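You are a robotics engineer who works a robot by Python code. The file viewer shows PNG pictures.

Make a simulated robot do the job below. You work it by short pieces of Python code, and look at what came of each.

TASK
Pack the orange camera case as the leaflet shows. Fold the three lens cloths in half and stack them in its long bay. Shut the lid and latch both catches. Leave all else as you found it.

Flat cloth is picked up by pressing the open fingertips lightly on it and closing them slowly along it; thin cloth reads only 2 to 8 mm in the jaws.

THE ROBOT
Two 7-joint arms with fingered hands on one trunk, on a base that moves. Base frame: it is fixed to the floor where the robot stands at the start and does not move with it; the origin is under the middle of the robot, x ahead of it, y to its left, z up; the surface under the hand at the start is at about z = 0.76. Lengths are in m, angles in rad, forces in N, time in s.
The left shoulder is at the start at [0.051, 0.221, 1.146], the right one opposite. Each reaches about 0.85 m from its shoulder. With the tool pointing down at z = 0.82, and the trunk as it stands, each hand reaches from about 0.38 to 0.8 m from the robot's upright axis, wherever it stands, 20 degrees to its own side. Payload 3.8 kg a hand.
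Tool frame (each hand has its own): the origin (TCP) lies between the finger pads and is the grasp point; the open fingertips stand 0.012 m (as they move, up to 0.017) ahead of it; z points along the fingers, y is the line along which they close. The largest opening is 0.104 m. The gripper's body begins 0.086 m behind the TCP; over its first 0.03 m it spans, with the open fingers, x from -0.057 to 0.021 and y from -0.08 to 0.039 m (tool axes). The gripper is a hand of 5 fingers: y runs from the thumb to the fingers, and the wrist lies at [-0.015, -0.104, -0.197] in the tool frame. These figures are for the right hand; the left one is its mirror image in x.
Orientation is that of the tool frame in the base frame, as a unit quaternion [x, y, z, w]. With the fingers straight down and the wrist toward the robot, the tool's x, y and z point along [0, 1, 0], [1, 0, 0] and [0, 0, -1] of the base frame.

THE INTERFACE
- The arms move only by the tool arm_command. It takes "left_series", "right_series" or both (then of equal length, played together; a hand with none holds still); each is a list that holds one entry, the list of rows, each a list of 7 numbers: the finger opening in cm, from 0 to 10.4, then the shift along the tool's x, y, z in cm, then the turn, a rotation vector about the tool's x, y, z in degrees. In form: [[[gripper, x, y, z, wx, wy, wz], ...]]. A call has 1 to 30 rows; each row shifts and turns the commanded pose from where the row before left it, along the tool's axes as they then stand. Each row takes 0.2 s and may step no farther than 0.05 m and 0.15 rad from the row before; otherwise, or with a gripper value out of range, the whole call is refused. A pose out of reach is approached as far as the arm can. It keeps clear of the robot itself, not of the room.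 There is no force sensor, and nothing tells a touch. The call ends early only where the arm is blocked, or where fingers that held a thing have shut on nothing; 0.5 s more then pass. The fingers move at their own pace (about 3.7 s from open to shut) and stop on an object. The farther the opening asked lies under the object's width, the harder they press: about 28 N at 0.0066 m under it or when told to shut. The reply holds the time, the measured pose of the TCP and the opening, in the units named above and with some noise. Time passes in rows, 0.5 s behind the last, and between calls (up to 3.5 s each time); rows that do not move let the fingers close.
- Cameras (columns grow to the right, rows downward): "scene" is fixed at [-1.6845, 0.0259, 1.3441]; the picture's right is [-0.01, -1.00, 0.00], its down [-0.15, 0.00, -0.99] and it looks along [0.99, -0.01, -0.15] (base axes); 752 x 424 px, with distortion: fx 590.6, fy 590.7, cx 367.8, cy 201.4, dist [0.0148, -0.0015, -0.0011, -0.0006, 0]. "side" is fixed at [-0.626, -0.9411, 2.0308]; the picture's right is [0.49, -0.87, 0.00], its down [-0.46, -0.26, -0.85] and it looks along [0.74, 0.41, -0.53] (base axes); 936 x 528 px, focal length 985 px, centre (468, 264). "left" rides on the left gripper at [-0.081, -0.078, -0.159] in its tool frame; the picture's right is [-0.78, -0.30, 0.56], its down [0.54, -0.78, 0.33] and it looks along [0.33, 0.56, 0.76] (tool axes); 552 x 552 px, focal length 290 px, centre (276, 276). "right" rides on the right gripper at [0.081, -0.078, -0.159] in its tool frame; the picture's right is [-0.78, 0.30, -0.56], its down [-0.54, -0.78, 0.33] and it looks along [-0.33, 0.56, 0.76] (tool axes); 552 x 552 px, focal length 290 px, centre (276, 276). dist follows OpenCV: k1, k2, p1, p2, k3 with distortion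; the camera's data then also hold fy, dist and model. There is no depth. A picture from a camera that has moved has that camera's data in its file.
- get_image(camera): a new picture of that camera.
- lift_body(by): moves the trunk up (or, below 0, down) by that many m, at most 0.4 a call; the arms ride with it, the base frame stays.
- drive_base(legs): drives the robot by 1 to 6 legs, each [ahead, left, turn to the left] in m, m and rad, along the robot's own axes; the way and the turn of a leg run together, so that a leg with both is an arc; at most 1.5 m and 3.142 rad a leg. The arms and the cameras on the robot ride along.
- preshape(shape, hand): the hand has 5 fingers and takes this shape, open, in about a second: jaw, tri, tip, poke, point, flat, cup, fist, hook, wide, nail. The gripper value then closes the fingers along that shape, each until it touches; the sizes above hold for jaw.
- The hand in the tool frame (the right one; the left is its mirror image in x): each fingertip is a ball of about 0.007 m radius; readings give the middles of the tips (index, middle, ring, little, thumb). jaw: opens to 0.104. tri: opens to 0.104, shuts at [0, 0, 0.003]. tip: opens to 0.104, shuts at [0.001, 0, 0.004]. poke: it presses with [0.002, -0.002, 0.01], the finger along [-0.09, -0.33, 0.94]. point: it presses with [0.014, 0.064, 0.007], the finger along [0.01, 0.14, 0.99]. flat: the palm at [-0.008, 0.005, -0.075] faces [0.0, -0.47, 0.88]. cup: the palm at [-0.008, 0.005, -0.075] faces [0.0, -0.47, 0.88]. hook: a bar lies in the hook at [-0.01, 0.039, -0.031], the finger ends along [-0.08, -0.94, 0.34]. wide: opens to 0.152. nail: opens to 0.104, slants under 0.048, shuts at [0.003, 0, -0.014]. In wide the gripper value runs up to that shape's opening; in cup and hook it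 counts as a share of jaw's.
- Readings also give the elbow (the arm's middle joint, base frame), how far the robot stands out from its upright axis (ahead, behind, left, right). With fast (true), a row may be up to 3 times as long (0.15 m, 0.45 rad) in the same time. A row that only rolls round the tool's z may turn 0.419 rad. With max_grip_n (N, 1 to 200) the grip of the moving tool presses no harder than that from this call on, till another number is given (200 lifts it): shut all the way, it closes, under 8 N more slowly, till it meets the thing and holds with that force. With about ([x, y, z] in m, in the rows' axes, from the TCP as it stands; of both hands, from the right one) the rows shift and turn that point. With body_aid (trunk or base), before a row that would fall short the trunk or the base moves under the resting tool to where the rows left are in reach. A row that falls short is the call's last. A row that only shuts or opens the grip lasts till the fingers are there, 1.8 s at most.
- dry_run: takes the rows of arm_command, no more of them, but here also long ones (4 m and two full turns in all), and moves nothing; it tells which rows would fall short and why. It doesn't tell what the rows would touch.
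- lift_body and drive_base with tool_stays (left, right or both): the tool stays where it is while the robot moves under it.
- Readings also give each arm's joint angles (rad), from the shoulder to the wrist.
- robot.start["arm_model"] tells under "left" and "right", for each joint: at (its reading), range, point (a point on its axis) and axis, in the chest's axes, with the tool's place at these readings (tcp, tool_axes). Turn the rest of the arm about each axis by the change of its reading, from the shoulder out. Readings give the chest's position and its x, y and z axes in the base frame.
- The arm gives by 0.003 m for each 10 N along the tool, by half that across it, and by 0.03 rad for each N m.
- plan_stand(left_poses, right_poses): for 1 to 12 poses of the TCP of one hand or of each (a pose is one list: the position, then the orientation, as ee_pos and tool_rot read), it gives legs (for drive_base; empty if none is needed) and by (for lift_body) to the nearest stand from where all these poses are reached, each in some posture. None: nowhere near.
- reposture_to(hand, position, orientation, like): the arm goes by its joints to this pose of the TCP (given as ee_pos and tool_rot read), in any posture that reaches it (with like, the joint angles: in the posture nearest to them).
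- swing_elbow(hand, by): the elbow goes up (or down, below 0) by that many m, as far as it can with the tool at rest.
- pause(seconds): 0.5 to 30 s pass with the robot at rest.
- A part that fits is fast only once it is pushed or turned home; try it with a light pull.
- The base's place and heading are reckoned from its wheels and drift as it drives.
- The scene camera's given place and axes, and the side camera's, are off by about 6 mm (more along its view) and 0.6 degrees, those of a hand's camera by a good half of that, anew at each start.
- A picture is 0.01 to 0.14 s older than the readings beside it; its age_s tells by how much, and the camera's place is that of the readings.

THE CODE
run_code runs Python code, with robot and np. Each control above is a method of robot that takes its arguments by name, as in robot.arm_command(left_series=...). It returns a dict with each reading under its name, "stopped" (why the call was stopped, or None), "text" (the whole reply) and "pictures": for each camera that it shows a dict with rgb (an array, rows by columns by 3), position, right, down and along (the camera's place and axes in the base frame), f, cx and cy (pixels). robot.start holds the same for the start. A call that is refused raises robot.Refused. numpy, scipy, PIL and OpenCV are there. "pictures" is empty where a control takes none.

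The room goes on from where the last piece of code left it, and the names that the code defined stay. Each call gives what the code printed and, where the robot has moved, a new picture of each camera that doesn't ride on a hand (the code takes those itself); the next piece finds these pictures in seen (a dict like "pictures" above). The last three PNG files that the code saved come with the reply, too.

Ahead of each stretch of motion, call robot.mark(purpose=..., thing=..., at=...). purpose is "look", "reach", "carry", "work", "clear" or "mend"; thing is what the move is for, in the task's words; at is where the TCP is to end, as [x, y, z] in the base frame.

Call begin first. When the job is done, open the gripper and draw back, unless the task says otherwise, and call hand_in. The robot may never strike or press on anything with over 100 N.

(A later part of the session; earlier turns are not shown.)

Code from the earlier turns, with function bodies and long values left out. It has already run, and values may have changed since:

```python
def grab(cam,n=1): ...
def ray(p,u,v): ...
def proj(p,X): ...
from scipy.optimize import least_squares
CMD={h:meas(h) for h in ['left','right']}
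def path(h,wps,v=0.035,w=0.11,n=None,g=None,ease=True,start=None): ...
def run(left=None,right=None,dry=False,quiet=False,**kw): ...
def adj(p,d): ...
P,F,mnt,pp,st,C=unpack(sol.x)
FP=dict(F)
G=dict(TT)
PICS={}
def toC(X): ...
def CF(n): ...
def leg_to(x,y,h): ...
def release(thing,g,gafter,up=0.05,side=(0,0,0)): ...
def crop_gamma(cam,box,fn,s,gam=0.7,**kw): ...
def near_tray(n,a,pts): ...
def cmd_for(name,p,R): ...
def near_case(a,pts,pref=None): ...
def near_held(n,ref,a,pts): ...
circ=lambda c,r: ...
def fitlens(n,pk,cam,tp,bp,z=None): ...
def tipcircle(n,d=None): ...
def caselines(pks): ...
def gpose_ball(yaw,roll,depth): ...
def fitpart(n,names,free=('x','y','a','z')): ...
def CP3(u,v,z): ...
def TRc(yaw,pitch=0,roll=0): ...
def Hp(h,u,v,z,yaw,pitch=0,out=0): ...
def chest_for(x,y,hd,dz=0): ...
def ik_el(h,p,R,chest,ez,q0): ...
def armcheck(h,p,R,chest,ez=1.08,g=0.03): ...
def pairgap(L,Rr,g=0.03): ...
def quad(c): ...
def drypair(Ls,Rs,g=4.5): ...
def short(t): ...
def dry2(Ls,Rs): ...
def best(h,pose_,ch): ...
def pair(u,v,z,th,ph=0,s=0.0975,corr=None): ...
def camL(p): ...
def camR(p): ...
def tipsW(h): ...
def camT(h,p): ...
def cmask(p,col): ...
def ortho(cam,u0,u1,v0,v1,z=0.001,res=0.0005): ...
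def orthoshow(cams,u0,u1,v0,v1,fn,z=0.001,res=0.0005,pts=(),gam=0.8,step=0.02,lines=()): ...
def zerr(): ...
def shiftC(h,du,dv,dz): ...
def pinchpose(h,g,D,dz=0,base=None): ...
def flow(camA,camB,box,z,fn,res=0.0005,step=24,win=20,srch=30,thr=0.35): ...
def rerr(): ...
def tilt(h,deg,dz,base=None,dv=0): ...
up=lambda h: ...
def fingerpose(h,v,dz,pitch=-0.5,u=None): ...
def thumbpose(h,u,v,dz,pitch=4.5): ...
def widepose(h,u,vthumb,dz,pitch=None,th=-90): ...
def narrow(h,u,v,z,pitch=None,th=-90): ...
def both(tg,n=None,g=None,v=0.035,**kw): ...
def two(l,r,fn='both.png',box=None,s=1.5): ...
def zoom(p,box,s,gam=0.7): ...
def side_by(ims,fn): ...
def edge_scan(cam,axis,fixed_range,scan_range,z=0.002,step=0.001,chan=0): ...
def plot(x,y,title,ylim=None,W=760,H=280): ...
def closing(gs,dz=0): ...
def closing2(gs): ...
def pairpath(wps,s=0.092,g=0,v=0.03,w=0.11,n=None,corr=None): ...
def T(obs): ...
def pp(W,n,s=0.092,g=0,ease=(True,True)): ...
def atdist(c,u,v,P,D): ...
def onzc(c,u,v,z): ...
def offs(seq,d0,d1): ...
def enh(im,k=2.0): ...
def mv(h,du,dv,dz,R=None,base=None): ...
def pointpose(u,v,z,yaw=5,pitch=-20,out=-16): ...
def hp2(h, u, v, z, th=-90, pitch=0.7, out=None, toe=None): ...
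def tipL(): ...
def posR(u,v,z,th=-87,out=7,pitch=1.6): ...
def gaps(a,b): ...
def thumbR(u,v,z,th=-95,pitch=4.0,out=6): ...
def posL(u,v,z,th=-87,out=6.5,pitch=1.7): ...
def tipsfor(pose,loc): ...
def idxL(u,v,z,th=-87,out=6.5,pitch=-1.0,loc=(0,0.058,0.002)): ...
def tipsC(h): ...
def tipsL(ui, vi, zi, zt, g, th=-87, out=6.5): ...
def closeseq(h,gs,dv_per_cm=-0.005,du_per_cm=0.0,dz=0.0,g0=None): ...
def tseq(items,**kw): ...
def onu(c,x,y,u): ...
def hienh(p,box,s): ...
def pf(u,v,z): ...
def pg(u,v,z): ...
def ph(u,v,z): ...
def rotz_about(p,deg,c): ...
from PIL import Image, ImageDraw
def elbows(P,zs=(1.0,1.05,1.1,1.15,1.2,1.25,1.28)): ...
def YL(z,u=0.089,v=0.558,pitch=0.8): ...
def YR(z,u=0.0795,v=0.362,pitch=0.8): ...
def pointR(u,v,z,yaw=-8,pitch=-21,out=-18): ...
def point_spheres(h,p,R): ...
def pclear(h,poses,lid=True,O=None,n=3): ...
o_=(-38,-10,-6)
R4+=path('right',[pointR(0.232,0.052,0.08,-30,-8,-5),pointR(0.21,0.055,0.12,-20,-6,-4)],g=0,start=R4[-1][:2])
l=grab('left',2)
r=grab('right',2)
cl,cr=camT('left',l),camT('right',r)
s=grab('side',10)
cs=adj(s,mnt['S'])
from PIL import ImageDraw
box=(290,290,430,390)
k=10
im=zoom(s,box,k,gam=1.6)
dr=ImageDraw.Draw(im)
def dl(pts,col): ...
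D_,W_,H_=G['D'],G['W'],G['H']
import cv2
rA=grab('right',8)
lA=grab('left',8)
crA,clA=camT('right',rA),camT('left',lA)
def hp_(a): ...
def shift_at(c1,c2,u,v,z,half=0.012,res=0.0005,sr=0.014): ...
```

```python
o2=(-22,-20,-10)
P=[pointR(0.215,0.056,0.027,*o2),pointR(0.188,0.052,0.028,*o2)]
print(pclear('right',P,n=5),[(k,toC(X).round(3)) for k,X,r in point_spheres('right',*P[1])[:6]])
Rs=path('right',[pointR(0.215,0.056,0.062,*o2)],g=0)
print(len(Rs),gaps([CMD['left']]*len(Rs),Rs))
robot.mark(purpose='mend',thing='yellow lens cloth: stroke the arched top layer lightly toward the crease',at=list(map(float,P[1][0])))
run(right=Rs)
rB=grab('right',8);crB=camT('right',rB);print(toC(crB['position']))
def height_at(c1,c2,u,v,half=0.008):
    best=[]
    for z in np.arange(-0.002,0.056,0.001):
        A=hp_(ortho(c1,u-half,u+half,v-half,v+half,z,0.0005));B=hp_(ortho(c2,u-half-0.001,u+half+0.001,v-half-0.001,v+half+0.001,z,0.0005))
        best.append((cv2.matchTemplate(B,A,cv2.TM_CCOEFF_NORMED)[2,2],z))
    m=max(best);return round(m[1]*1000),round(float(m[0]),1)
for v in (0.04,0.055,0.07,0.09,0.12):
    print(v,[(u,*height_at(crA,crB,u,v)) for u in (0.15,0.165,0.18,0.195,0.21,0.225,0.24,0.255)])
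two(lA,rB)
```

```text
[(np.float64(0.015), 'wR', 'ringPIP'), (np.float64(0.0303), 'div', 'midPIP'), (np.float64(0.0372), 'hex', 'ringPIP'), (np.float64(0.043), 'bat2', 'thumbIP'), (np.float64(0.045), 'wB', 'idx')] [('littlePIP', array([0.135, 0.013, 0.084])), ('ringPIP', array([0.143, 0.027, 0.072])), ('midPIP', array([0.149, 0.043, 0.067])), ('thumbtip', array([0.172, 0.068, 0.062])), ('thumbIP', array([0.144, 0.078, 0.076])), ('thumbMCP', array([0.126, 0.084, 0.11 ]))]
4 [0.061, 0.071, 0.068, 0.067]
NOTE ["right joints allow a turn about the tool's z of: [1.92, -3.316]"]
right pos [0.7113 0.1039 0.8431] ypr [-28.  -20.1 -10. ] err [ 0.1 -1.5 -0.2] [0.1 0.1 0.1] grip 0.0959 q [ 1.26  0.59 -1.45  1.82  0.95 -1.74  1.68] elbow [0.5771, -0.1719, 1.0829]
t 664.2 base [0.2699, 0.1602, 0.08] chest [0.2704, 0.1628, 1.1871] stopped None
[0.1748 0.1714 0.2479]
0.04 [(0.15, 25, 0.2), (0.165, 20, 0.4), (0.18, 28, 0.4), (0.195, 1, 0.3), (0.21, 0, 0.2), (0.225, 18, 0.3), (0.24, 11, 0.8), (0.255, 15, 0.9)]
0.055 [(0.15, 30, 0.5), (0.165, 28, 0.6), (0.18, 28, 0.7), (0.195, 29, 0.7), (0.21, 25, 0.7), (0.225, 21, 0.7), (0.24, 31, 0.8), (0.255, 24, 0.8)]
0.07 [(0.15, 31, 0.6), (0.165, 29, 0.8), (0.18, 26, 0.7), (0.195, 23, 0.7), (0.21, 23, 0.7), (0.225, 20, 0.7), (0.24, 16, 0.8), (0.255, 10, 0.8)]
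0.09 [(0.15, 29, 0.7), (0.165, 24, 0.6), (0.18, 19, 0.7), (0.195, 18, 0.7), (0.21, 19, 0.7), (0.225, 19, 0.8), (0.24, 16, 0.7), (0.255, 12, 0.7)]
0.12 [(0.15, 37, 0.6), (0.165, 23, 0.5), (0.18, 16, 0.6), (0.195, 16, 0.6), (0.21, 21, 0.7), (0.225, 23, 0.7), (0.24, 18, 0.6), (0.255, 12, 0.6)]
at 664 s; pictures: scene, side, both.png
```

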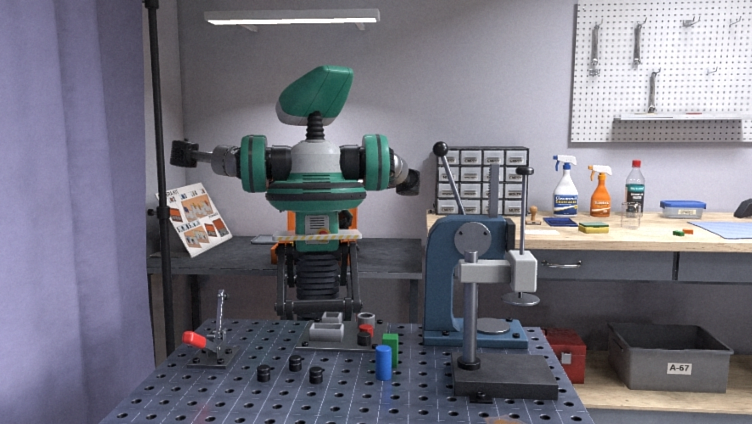

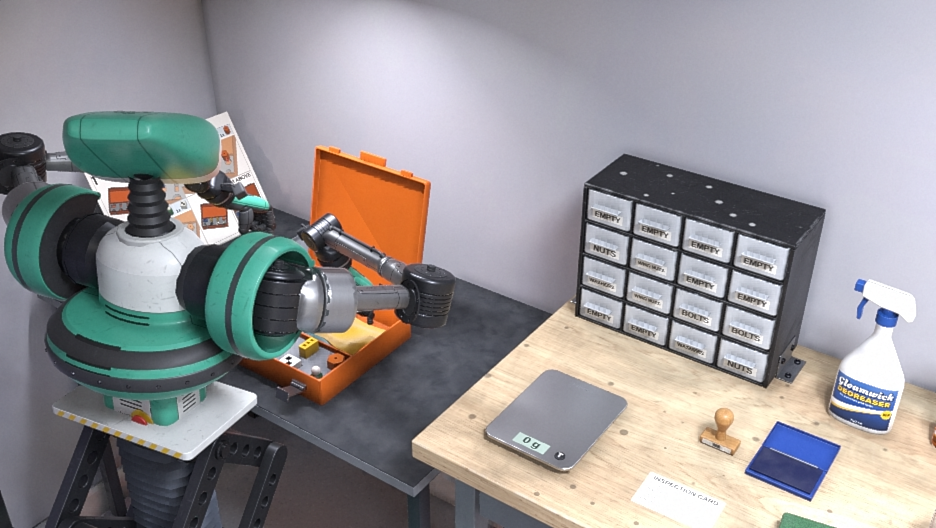

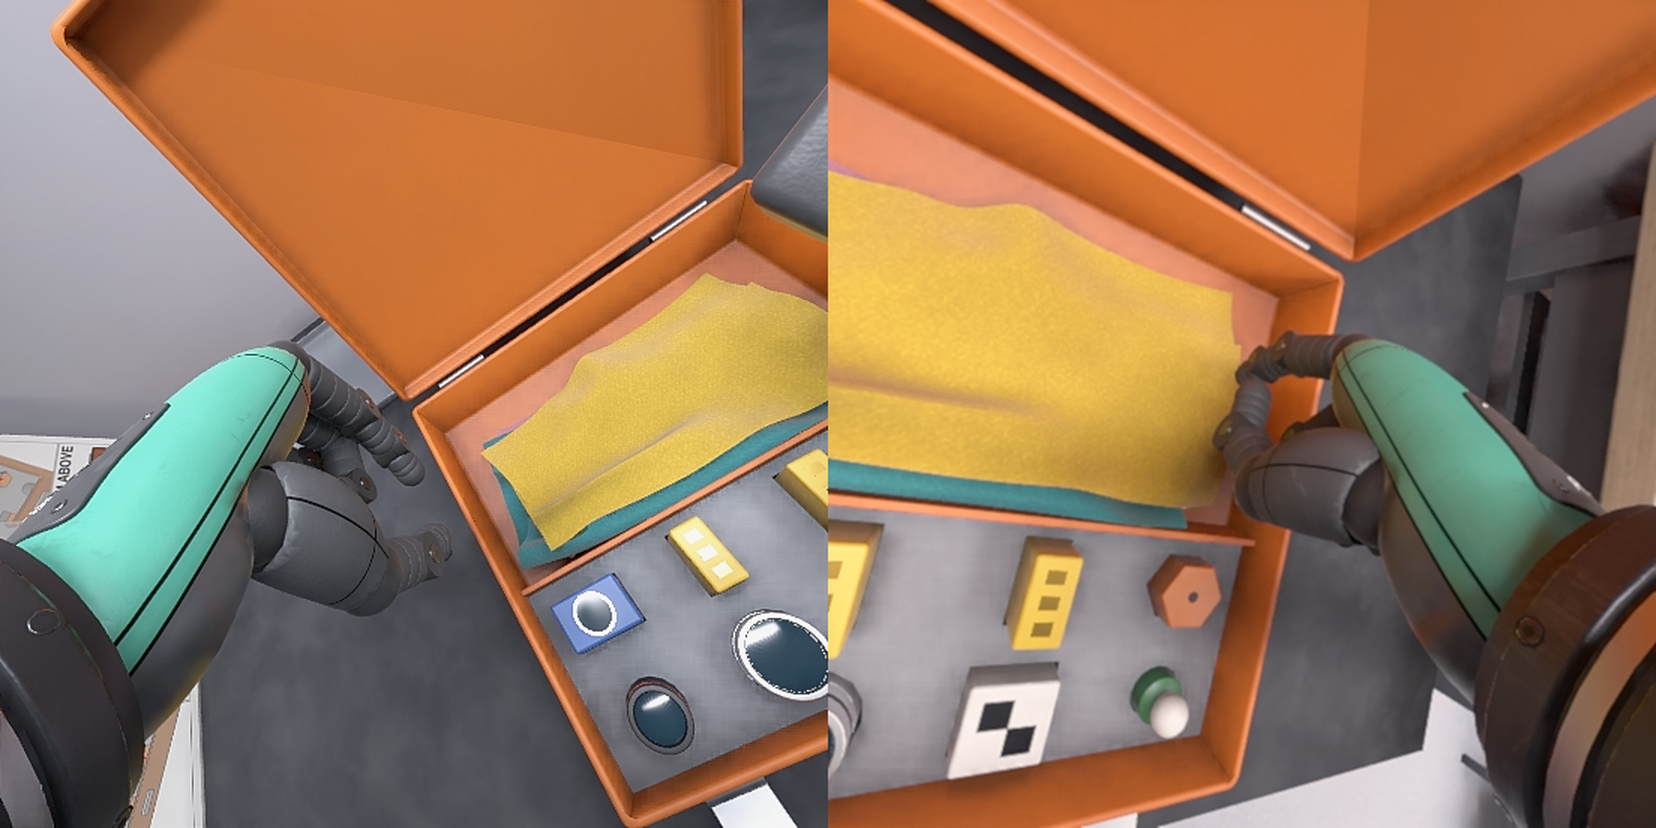

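```python
R5=[(*pointR(0.212,0.058,0.043,*o2),0),(*pointR(0.210,0.060,0.031,*o2),0),(*pointR(0.209,0.060,0.0255,*o2),0)]+[(*pointR(0.209-0.02*t,0.060-0.004*t,0.0255+0.0005*t,*o2),0) for t in (0.15,0.4,0.65,0.85,1)]
run(right=R5)
r=grab('right',4);cr=camT('right',r);l=grab('left',2);cl=camT('left',l)
orthoshow([crB,cr],0.10,0.30,-0.01,0.20,'o.png',z=0.010,res=0.0003)
two(l,r);print(tipsC('right'))
```

```text
NOTE ["right joints allow a turn about the tool's z of: [1.745, -4.189]"]
right pos [0.6856 0.107  0.8076] ypr [-28.  -20.1  -9.9] err [ 0.3 -1.   0.3] [0.1 0.2 0.1] grip 0.0959 q [ 1.2   0.59 -1.51  1.85  0.88 -1.7   1.75] elbow [0.569, -0.173, 1.0681]
t 666.2 base [0.2699, 0.1602, 0.08] chest [0.2701, 0.1628, 1.1882] stopped None
(array([0.1879, 0.0532, 0.026 ]), array([0.1712, 0.07  , 0.061 ]))
at 666 s; pictures: scene, side, o.png, both.png
```

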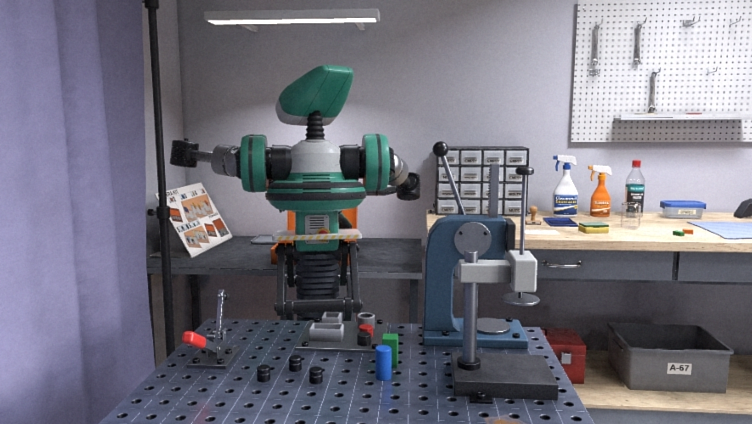

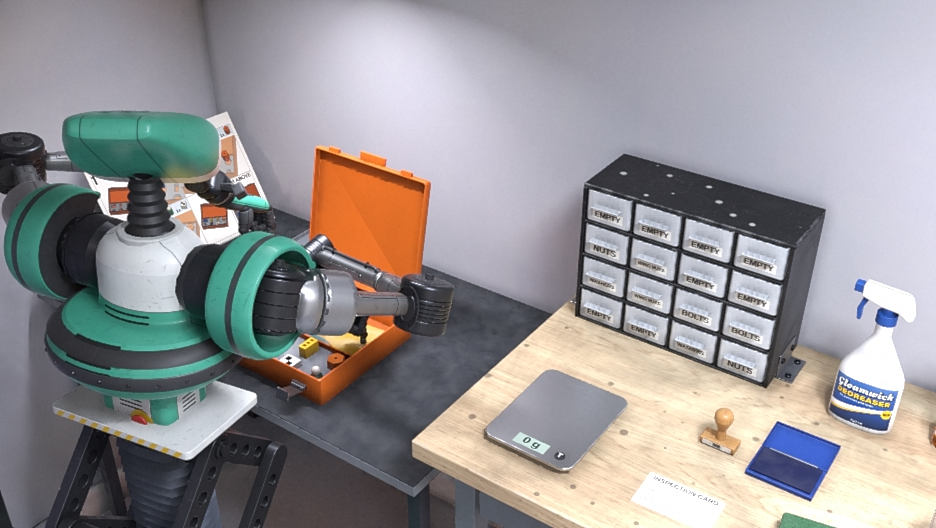

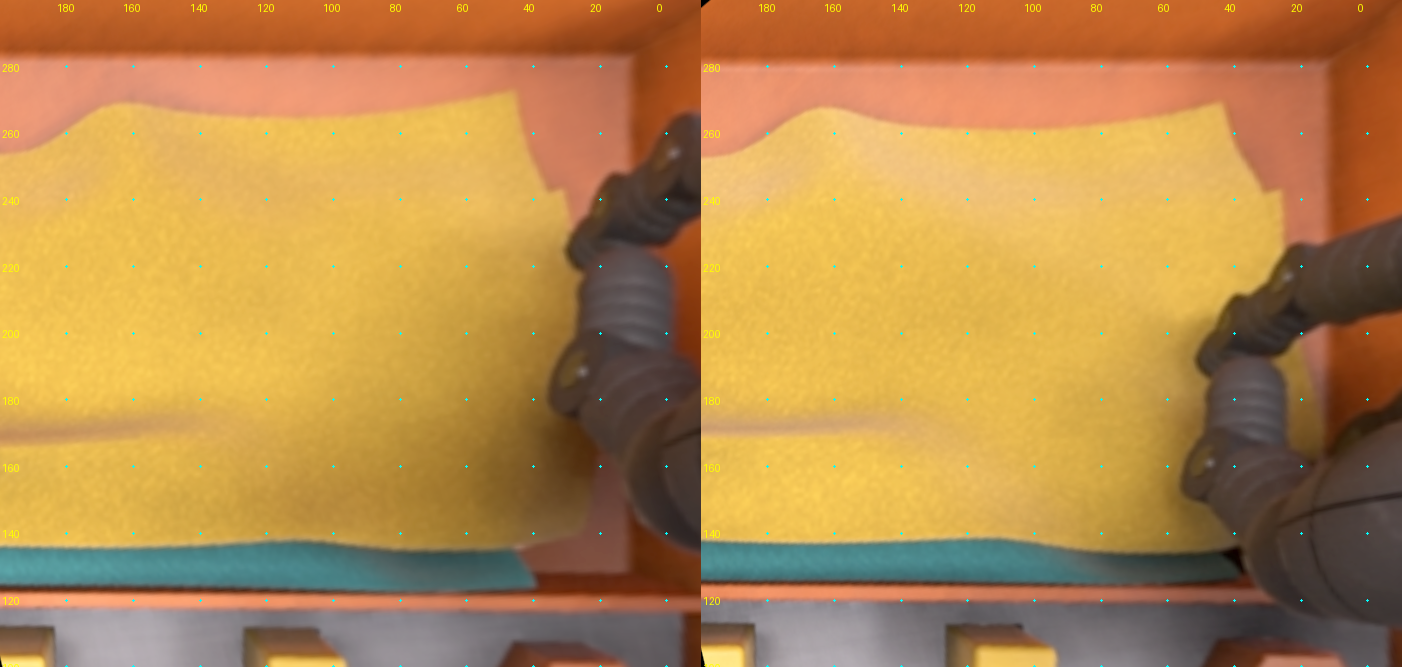

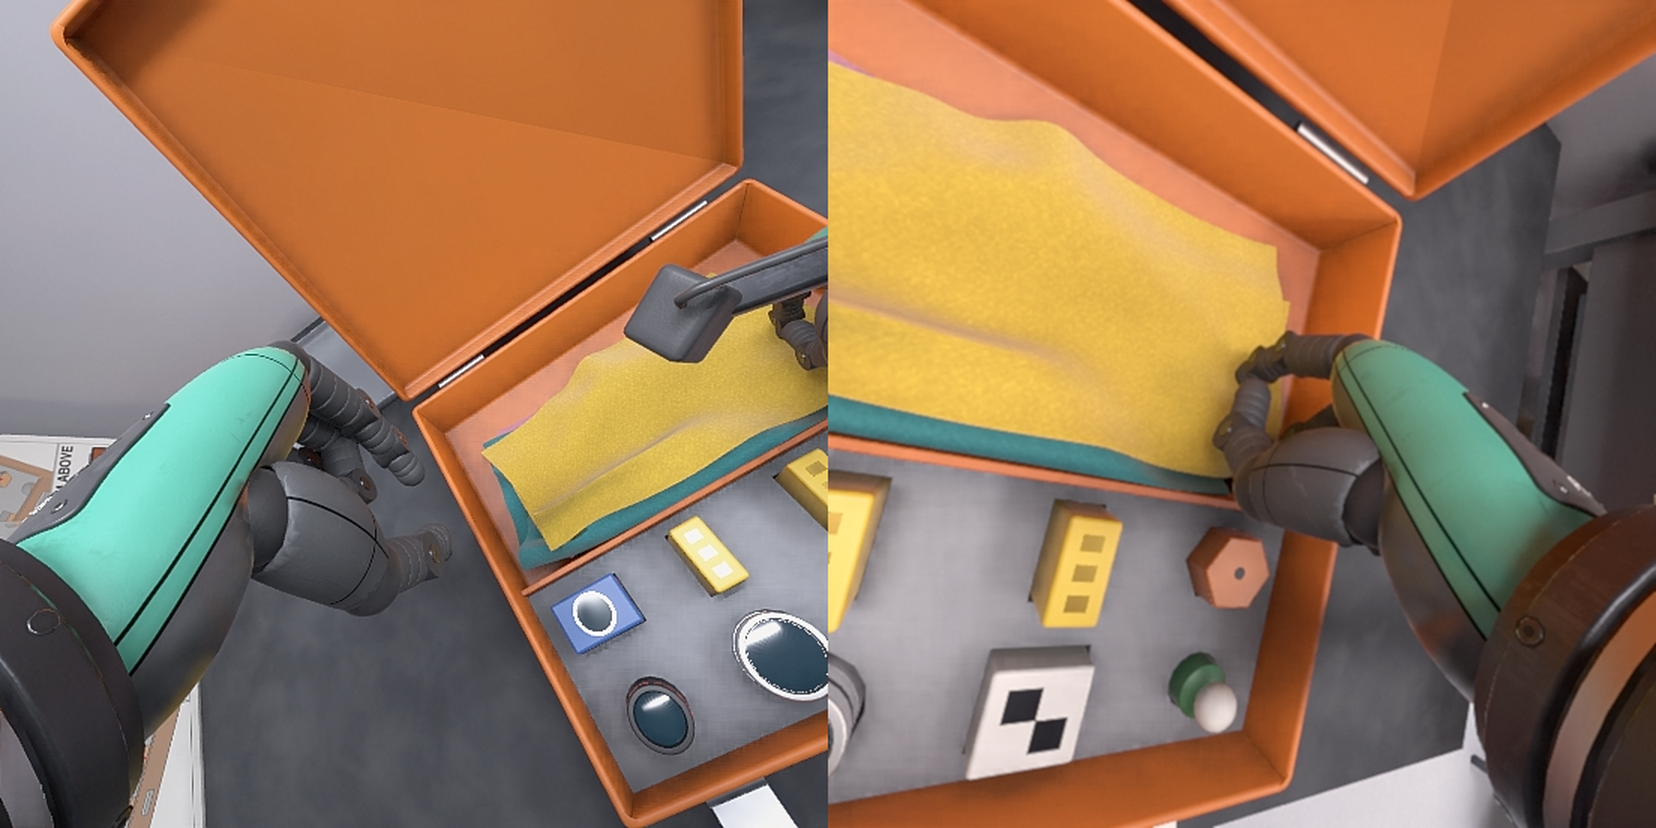

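```python
R6=[(*pointR(0.188,0.056,0.0233,*o2),0)]+[(*pointR(0.188-0.012*t,0.056,0.0233+0.0007*t,*o2),0) for t in (0.35,0.7,1)]
print(pclear('right',R6))
cr0=cr
run(right=R6)
r=grab('right',4);cr=camT('right',r)
orthoshow([cr0,cr],0.10,0.30,-0.01,0.20,'o.png',z=0.010,res=0.0003)
print(tipsC('right'))
```

```text
[(np.float64(0.0132), 'wR', 'littlePIP'), (np.float64(0.0195), 'div', 'midPIP'), (np.float64(0.0257), 'hex', 'ringPIP')]
NOTE ["right joints allow a turn about the tool's z of: [1.571, -4.189]"]
right pos [0.6725 0.1077 0.8053] ypr [-28.  -20.1  -9.9] err [ 0.1 -1.7 -0. ] [0.1 0.2 0.1] grip 0.0 q [ 1.18  0.6  -1.51  1.89  0.87 -1.71  1.78] elbow [0.5659, -0.1762, 1.065]
t 667.5 base [0.2699, 0.1602, 0.08] chest [0.2701, 0.1628, 1.1882] stopped None
(array([0.1747, 0.0537, 0.0232]), array([0.1581, 0.0693, 0.0587]))
at 667 s; pictures: scene, side, o.png
```

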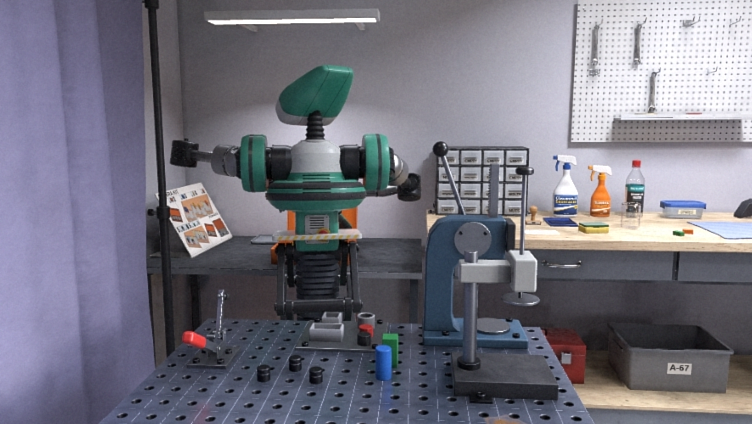

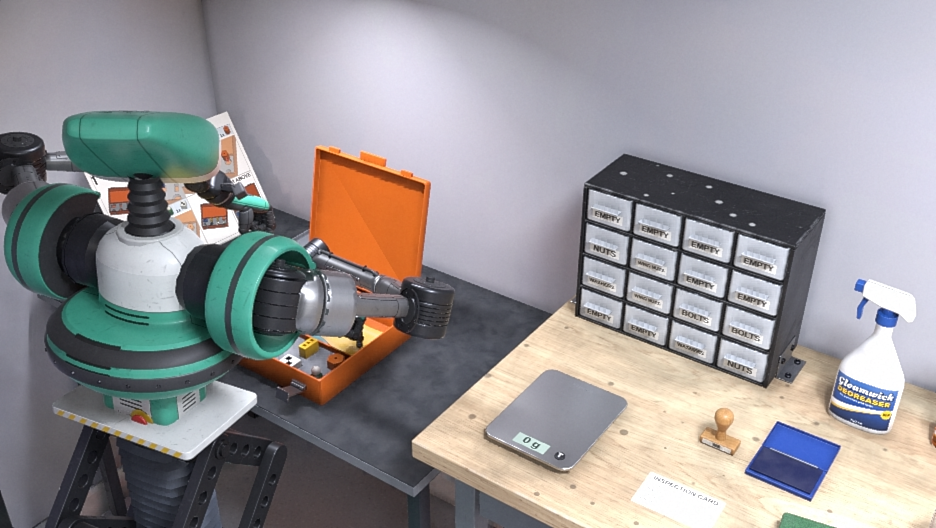

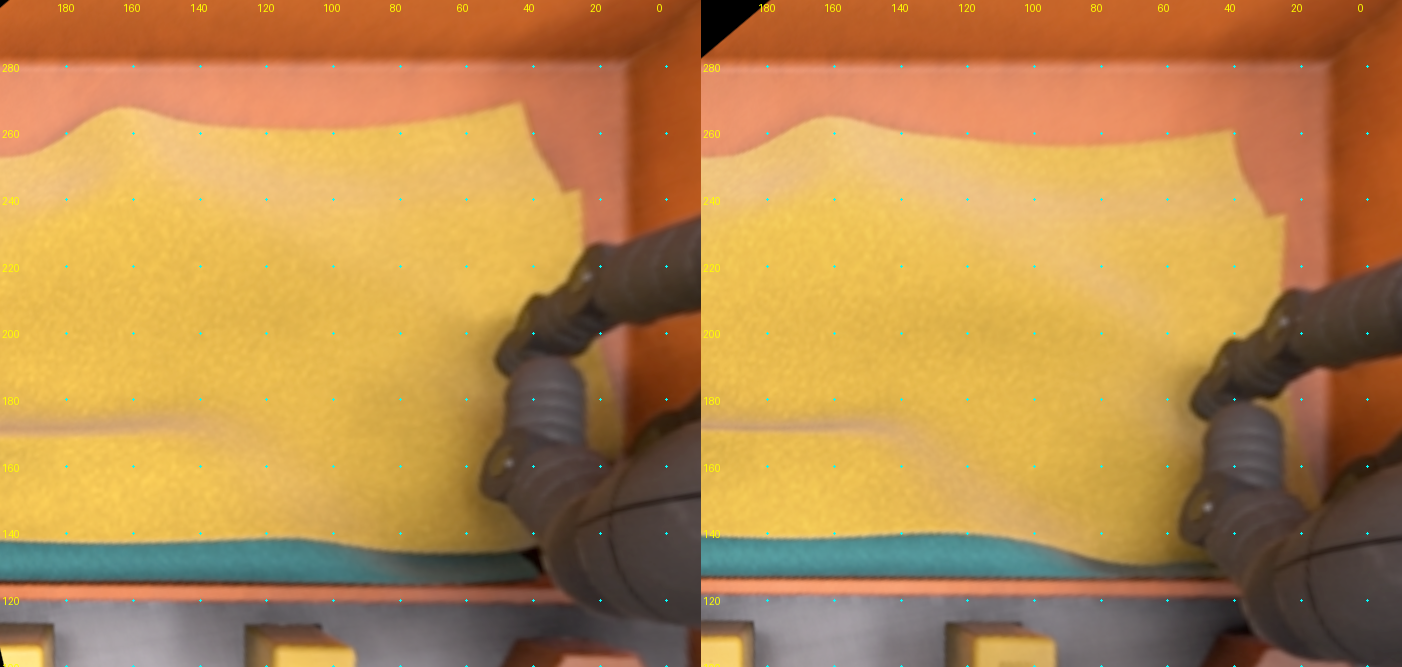

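```python
print(list(PICS.keys()))
def campos(n):
    p=PICS[n];return toC(p['position']).round(3)
for n in PICS:
    p=PICS[n]
    if not isinstance(p,dict) or p['rgb'].shape[0]!=552: continue
    out=[]
    for v in (0.05,0.26):
        X=CP3(-0.025,v,0.03);d=X-p['position']
        if d@p['along']>0.05:
            q=proj(p,X)
            if 25<q[0]<527 and 25<q[1]<527: out.append((v,q.round().astype(int).tolist(),round(float(np.linalg.norm(d)),2)))
    if out: print(n,campos(n),out)
```

```text
['L0', 'L1', 'L2', 'L3', 'L4', 'L5', 'L6', 'L7', 'L8', 'L11', 'L12', 'L14', 'L15', 'L19', 'L20', 'L21', 'L23', 'L24', 'L27', 'L28', 'L30', 'L31', 'L34', 'L35', 'L36', 'L37', 'L38', 'L39', 'L41', 'L42', 'L43', 'L44', 'L45', 'L46', 'L47', 'L48', 'L49', 'L50', 'L51', 'L52', 'L53', 'L54', 'L55', 'L56', 'L57', 'L58', 'L59', 'L60', 'L61', 'L62', 'L63', 'L64', 'L65']
L0 [-0.237  0.135  0.387] [(0.05, [457, 196], 0.42), (0.26, [309, 275], 0.43)]
L7 [0.008 0.245 0.268] [(0.26, [381, 513], 0.24)]
L8 [0.012 0.246 0.247] [(0.26, [391, 518], 0.22)]
L23 [0.017 0.204 0.259] [(0.05, [398, 209], 0.28)]
L24 [0.02  0.203 0.236] [(0.05, [400, 192], 0.26)]
L30 [0.17  0.131 0.253] [(0.05, [280, 244], 0.31), (0.26, [483, 96], 0.32)]
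L31 [0.167 0.125 0.224] [(0.05, [269, 228], 0.28), (0.26, [492, 54], 0.3)]
L37 [0.004 0.277 0.265] [(0.05, [301, 207], 0.33), (0.26, [415, 398], 0.24)]
L38 [0.003 0.278 0.239] [(0.05, [299, 195], 0.31), (0.26, [424, 399], 0.21)]
L39 [0.003 0.278 0.221] [(0.05, [295, 183], 0.3), (0.26, [428, 396], 0.19)]
L41 [-0.004  0.257  0.232] [(0.05, [290, 171], 0.29), (0.26, [425, 394], 0.2)]
L42 [-0.003  0.26   0.225] [(0.05, [288, 164], 0.29), (0.26, [425, 389], 0.2)]
L43 [-0.001  0.262  0.277] [(0.05, [303, 196], 0.33), (0.26, [418, 388], 0.25)]
L47 [0.    0.356 0.287] [(0.05, [260, 193], 0.4), (0.26, [359, 312], 0.28)]
L48 [0.006 0.359 0.25 ] [(0.05, [253, 170], 0.38), (0.26, [359, 291], 0.24)]
L49 [0.006 0.362 0.282] [(0.05, [263, 186], 0.4), (0.26, [363, 302], 0.27)]
L53 [-0.01   0.124  0.287] [(0.05, [381, 334], 0.27)]
L54 [-0.012  0.119  0.253] [(0.05, [379, 319], 0.23)]
L55 [-0.013  0.123  0.277] [(0.05, [380, 324], 0.26)]
L60 [0.244 0.524 0.236] [(0.26, [432, 51], 0.43)]
L61 [0.249 0.525 0.209] [(0.26, [424, 26], 0.42)]
L63 [-0.004  0.198  0.27 ] [(0.05, [338, 261], 0.28)]
L64 [-0.003  0.198  0.237] [(0.05, [333, 242], 0.26)]
L65 [-0.002  0.201  0.281] [(0.05, [339, 263], 0.29)]
at 667 s; pictures: none, as the robot has not moved
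```

```python
def crop_at(p,c,h=45,s=5,gam=0.8):
    x,y=c;x0=int(np.clip(x-h,0,552-2*h));y0=int(np.clip(y-h,0,552-2*h));return zoom(p,(x0,y0,x0+2*h,y0+2*h),s,gam)
def grid_(ims,nc,fn):
    w,h=ims[0].size;M=Image.new('RGB',(w*nc,h*((len(ims)+nc-1)//nc)))
    for i,im in enumerate(ims): M.paste(im,((i%nc)*w,(i//nc)*h))
    M.save(fn)
L_=[('L0',(457,196)),('L0',(309,275)),('L24',(400,192)),('L31',(269,228)),('L31',(492,54)),('L39',(428,396)),('L48',(359,291)),('L54',(379,319)),('L64',(333,242))]
grid_([crop_at(PICS[n],c,50,5) for n,c in L_],3,'z.png')
s=grab('side',12)
zoom(s,(265,365,325,410),20,0.8).save('z2.png')
```

```text
at 667 s; pictures: z.png, z2.png
```

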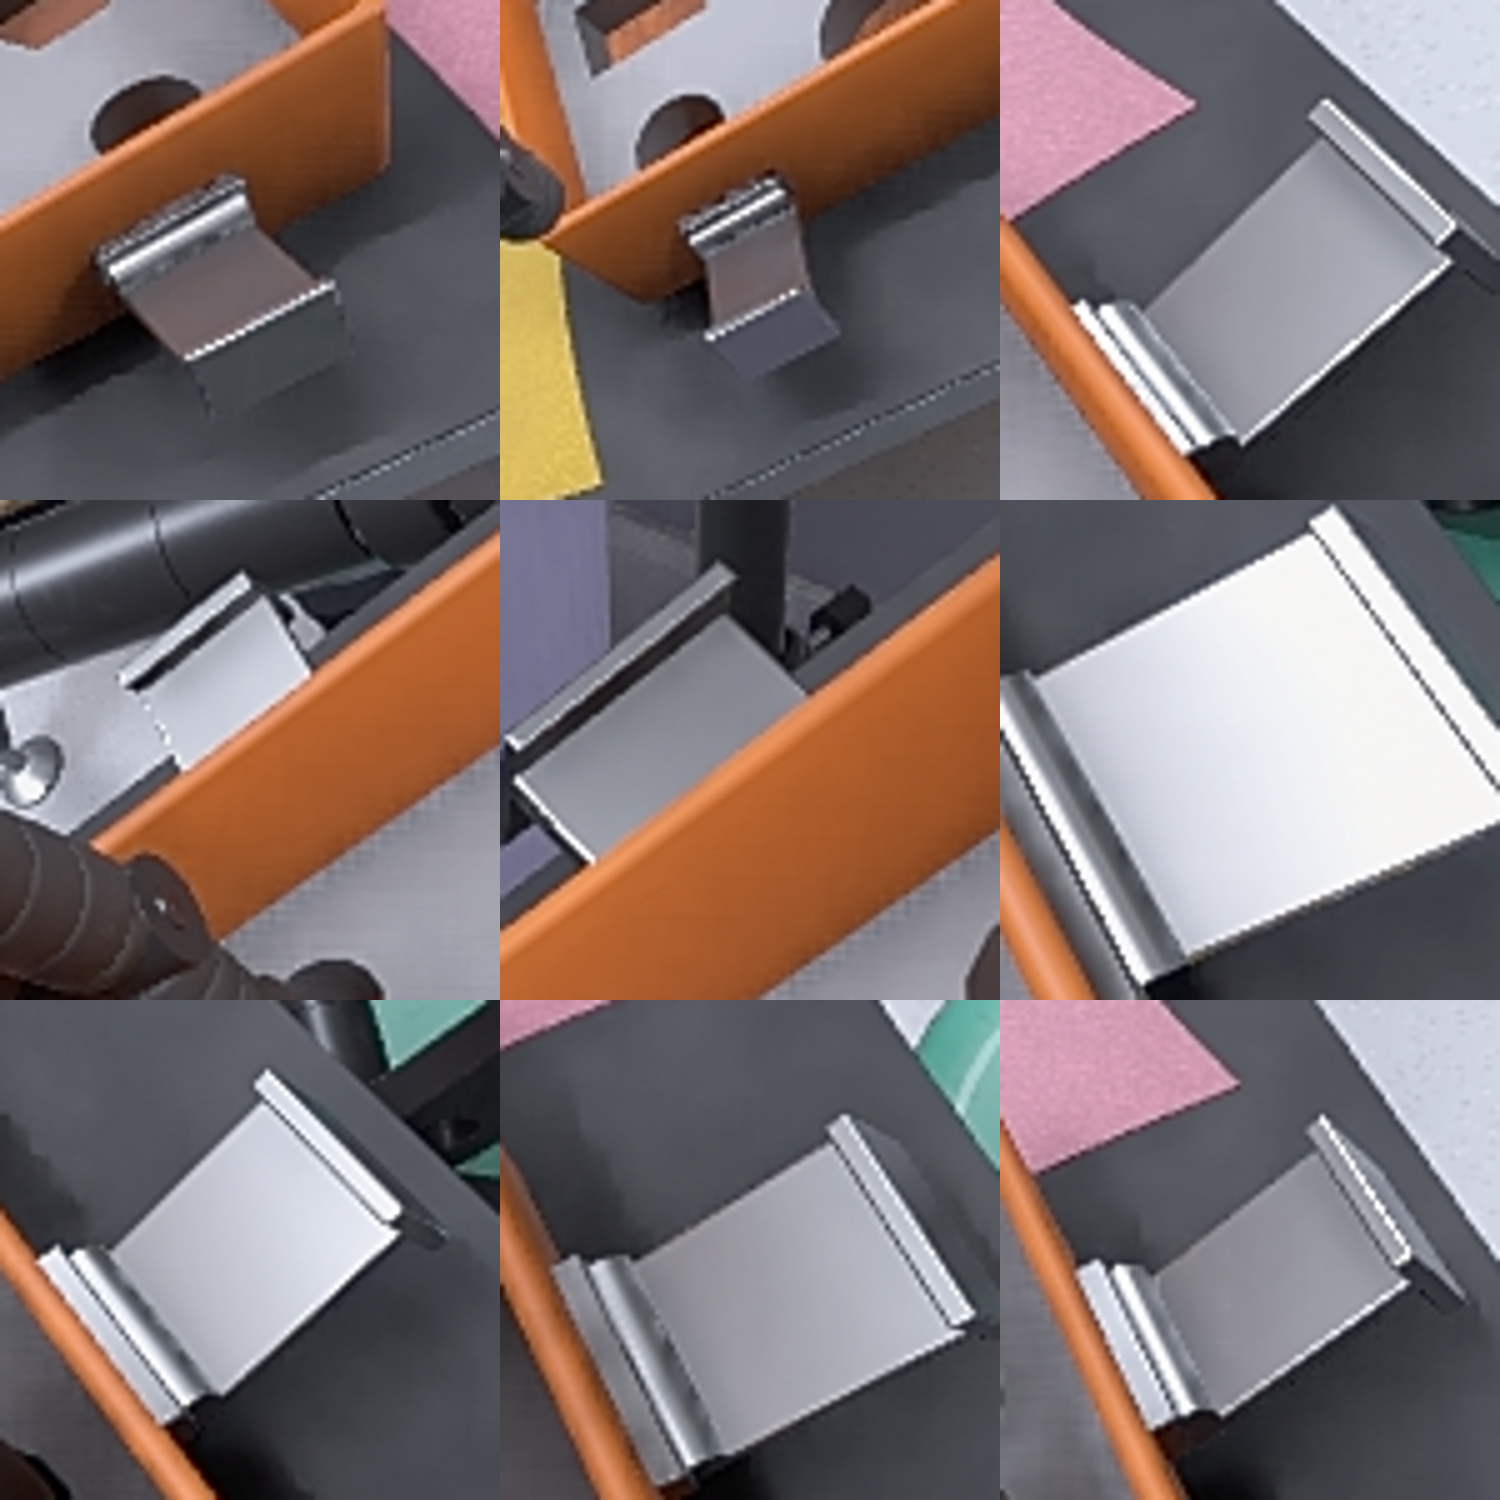

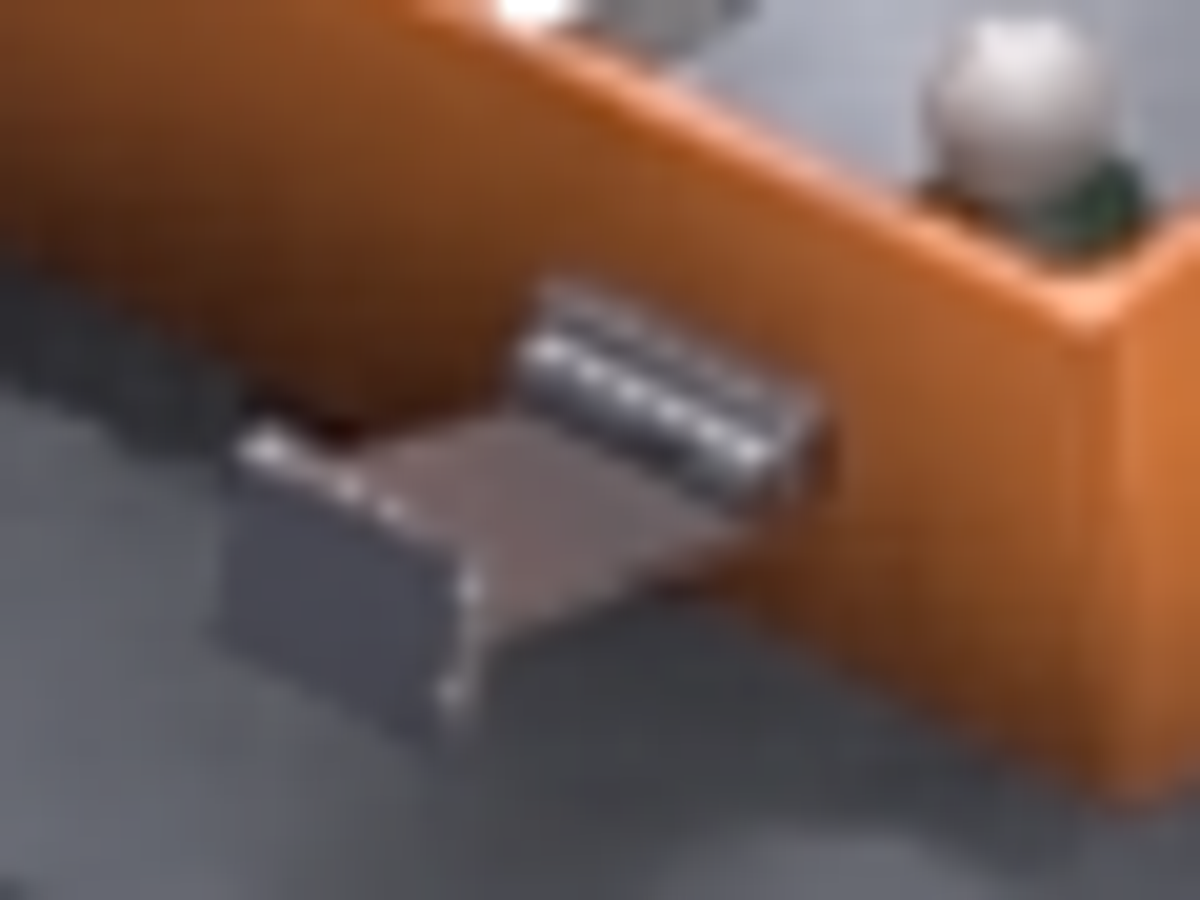

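```python
org={'L0a':('L0',407,146,0,0),'L0b':('L0',259,225,500,0),'L24':('L24',350,142,1000,0),'L31a':('L31',219,178,0,500),'L31b':('L31',442,4,500,500),'L39':('L39',378,346,1000,500),'L48':('L48',309,241,0,1000),'L54':('L54',329,269,500,1000),'L64':('L64',283,192,1000,1000)}
def ob(k,x,y):
    n,x0,y0,ox,oy=org[k];return (CF(n),x0+(x-ox)/5-0.5,y0+(y-oy)/5-0.5)
def tri_(lab,L):
    X,e=T([ob(*a) for a in L]);print(lab,(toC(X)-[0,0.0062,0]).round(4),e)
tri_('R hook left',[('L0a',186,358),('L24',1447,231),('L54',966,1318),('L64',1404,1257),('L31a',243,573)])
tri_('R hook right',[('L0a',333,286),('L24',1318,107),('L54',836,1123),('L64',1316,1123),('L31a',120,680)])
tri_('R plate end left',[('L24',1449,262),('L54',962,1332),('L64',1408,1281),('L31a',262,597)])
tri_('R tab left',[('L0a',210,420),('L64',1467,1300)])
tri_('R barrel left',[('L0a',110,277),('L24',1222,440),('L54',705,1462),('L64',1200,1412)])
tri_('R barrel right',[('L0a',245,202),('L24',1118,305),('L54',608,1262),('L64',1130,1268)])
tri_('L hook left',[('L0b',707,340),('L48',392,1216),('L31b',727,567)])
tri_('L hook right',[('L0b',803,290),('L48',262,1076),('L39',1322,514),('L31b',510,742)])
tri_('L tab left',[('L0b',748,380),('L48',447,1240)])
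tri_('L barrel left',[('L0b',692,243),('L48',203,1395),('L39',1168,970)])
tri_('L barrel right',[('L0b',783,193),('L48',90,1252),('L39',1018,678)])
print('side check',proj(adj(s,mnt['S']),CP3(0,0.0062,0.061)))
```

```text
R hook left [-0.0482  0.0715  0.0502] [0.5, 1.8, 1.7, 0.8, 1.4]
R hook right [-0.0483  0.04    0.0487] [0.6, 1.6, 1.4, 0.7, 1.4]
R plate end left [-0.0478  0.0712  0.0435] [2.1, 1.5, 0.5, 1.3]
R tab left [-0.0559  0.0718  0.0313] [0.2, 0.2]
R barrel left [-0.0107  0.0719  0.0353] [0.8, 2.2, 1.8, 0.4]
R barrel right [-0.0109  0.0397  0.0353] [0.9, 2.1, 1.4, 0.2]
L hook left [-0.048   0.2697  0.049 ] [0.6, 1.7, 1.5]
L hook right [-0.0481  0.2386  0.0487] [0.2, 1.3, 0.4, 1.6]
L tab left [-0.0547  0.2701  0.0278] [0.2, 0.2]
L barrel left [-0.0106  0.2703  0.037 ] [0.5, 0.8, 0.9]
L barrel right [-0.0107  0.239   0.0361] [1.3, 1.1, 1.4]
side check [319.9544 380.7572]
at 667 s; pictures: none, as the robot has not moved
```

```python
zoom(s,(305,135,440,205),11,1.0).save('z.png')
ims=[]
for n in PICS:
    p=PICS[n]
    if not isinstance(p,dict) or p['rgb'].shape[0]!=552: continue
    X=CP3(0.365,0.16,0.36);d=X-p['position']
    if d@p['along']>0.05:
        q=proj(p,X)
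        if 5<q[0]<547 and 5<q[1]<547: print(n,campos(n),q.round(),round(float(np.linalg.norm(d)),2));ims.append(crop_at(p,q.astype(int),70,3.5))
cands=[k for k,v in globals().items() if isinstance(v,dict) and 'rgb' in v and 'position' in v and not k.startswith('_')]
for k in cands:
    p=globals()[k]
    if p['rgb'].shape[0]!=552: continue
    X=CP3(0.365,0.16,0.36);d=X-p['position']
    if d@p['along']>0.05:
        q=proj(p,X)
        if 5<q[0]<547 and 5<q[1]<547: print(k,toC(p['position']).round(3),q.round(),round(float(np.linalg.norm(d)),2));ims.append(crop_at(p,q.astype(int),70,3.5))
if ims: grid_(ims[:9],3,'z2.png')
print(FP.keys())
```

```text
dict_keys(['t1', 't2', 't3', 't4', 'p1', 'p2', 'p3', 'p4', 'T_BR', 'y1', 'y2', 'leafBR', 'leafTR', 'leafTL', 'ball', 'black', 'silver', 'batBL', 'batBR', 'batFR', 'batFL', 'bluBL', 'bluFL', 'bluFLb', 'bluBR', 'bluFR', 'benchFL', 'benchBL'])
at 667 s; pictures: z.png
```

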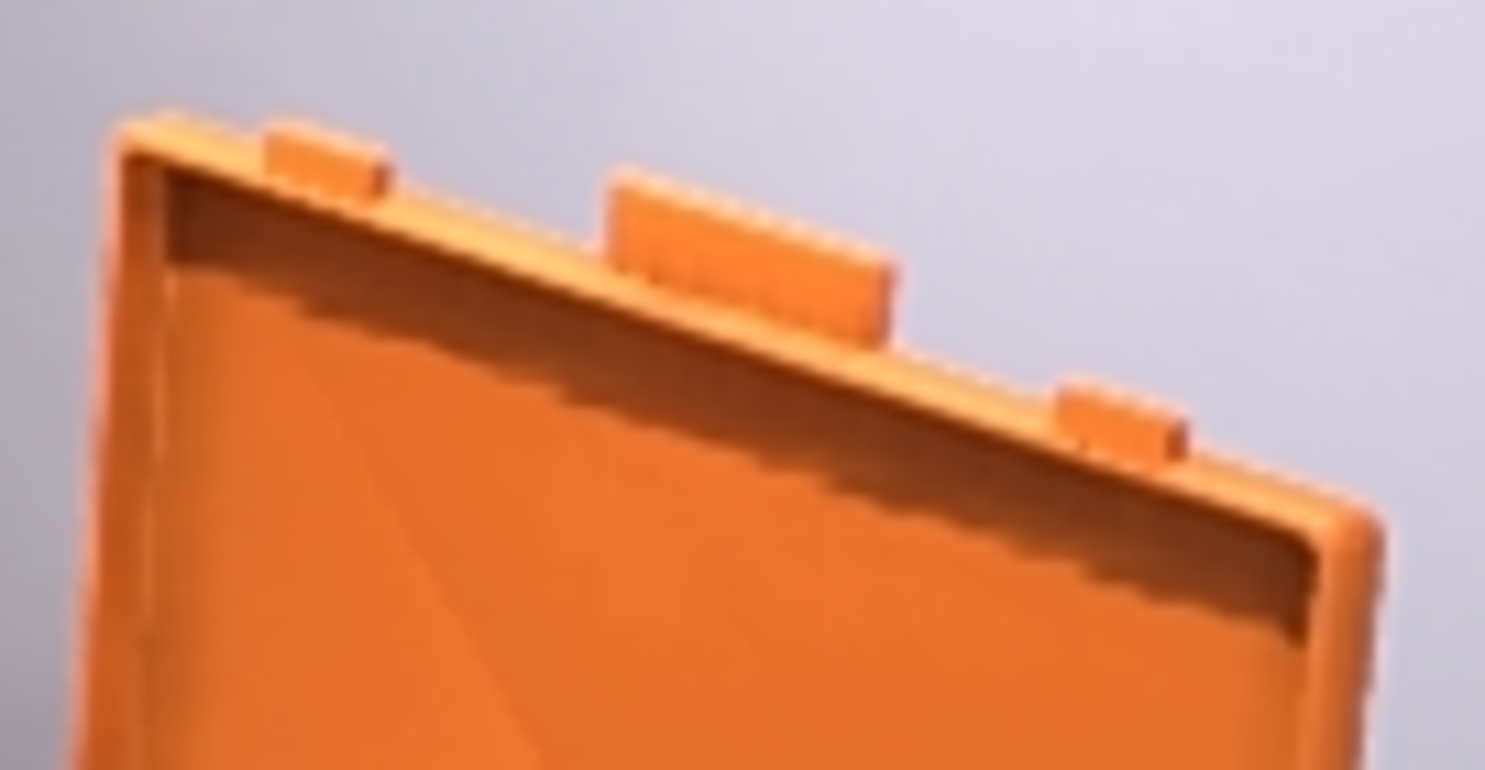

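```python
cs=adj(s,mnt['S']);cs=dict(cs);cs['position']=cs['position']+(CP3(0,-0.0062,0)-CP3(0,0,0))
def px(x,y): return 305+x/11-0.5,135+y/11-0.5
def onv(c,x,y,v):
    r=ray(c,x,y);d=np.array(r[1] if isinstance(r,tuple) else r);o=toC(c['position']);dd=toC(c['position']+d)-o
    return o+dd*(v-o[1])/dd[1]
def sym(a,b):
    f=lambda v:(onv(cs,*px(*a),v)-onv(cs,*px(*b),G['W']-v))[[0,2]]
    r=least_squares(lambda x:f(x[0]),[0.05]);v=r.x[0];return onv(cs,*px(*a),v).round(4),r.fun.round(4)
print('corner rim',sym((1335,528),(118,133)),onv(cs,*px(1335,528),0),'outer',onv(cs,*px(1382,508),0))
print('tab top front',sym((885,275),(610,185)))
v=sym((885,275),(610,185))[0][1]
print('tab back',onv(cs,*px(900,262),v),'tab base',onv(cs,*px(878,348),v))
print('lug',sym((1172,432),(268,135)));v=sym((1172,432),(268,135))[0][1]
print('lug back',onv(cs,*px(1190,420),v),'base',onv(cs,*px(1165,470),v))
# hinge barrels from the hand cameras
side_by([zoom(rB,(255,120,375,190),7),zoom(lA,(420,100,520,170),7)],'z.png')
side_by([zoom(r,(295,70,415,140),7),zoom(lA,(255,220,355,290),7)],'z2.png')
zoom(rA,(215,160,335,230),7).save('z3.png')
```

```text
corner rim (array([0.3553, 0.0005, 0.3455]), array([0.0007, 0.0011])) [0.3546 0.     0.3459] outer [0.3691 0.     0.344 ]
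tab top front (array([0.3687, 0.119 , 0.3595]), array([-0.0001, -0.0001]))
tab back [0.3733 0.119  0.3604] tab base [0.3654 0.119  0.3452]
lug (array([0.3566, 0.0398, 0.3536]), array([-0.0001, -0.0001]))
lug back [0.3621 0.0398 0.3539] base [0.354  0.0398 0.3467]
at 667 s; pictures: z.png, z2.png, z3.png
```

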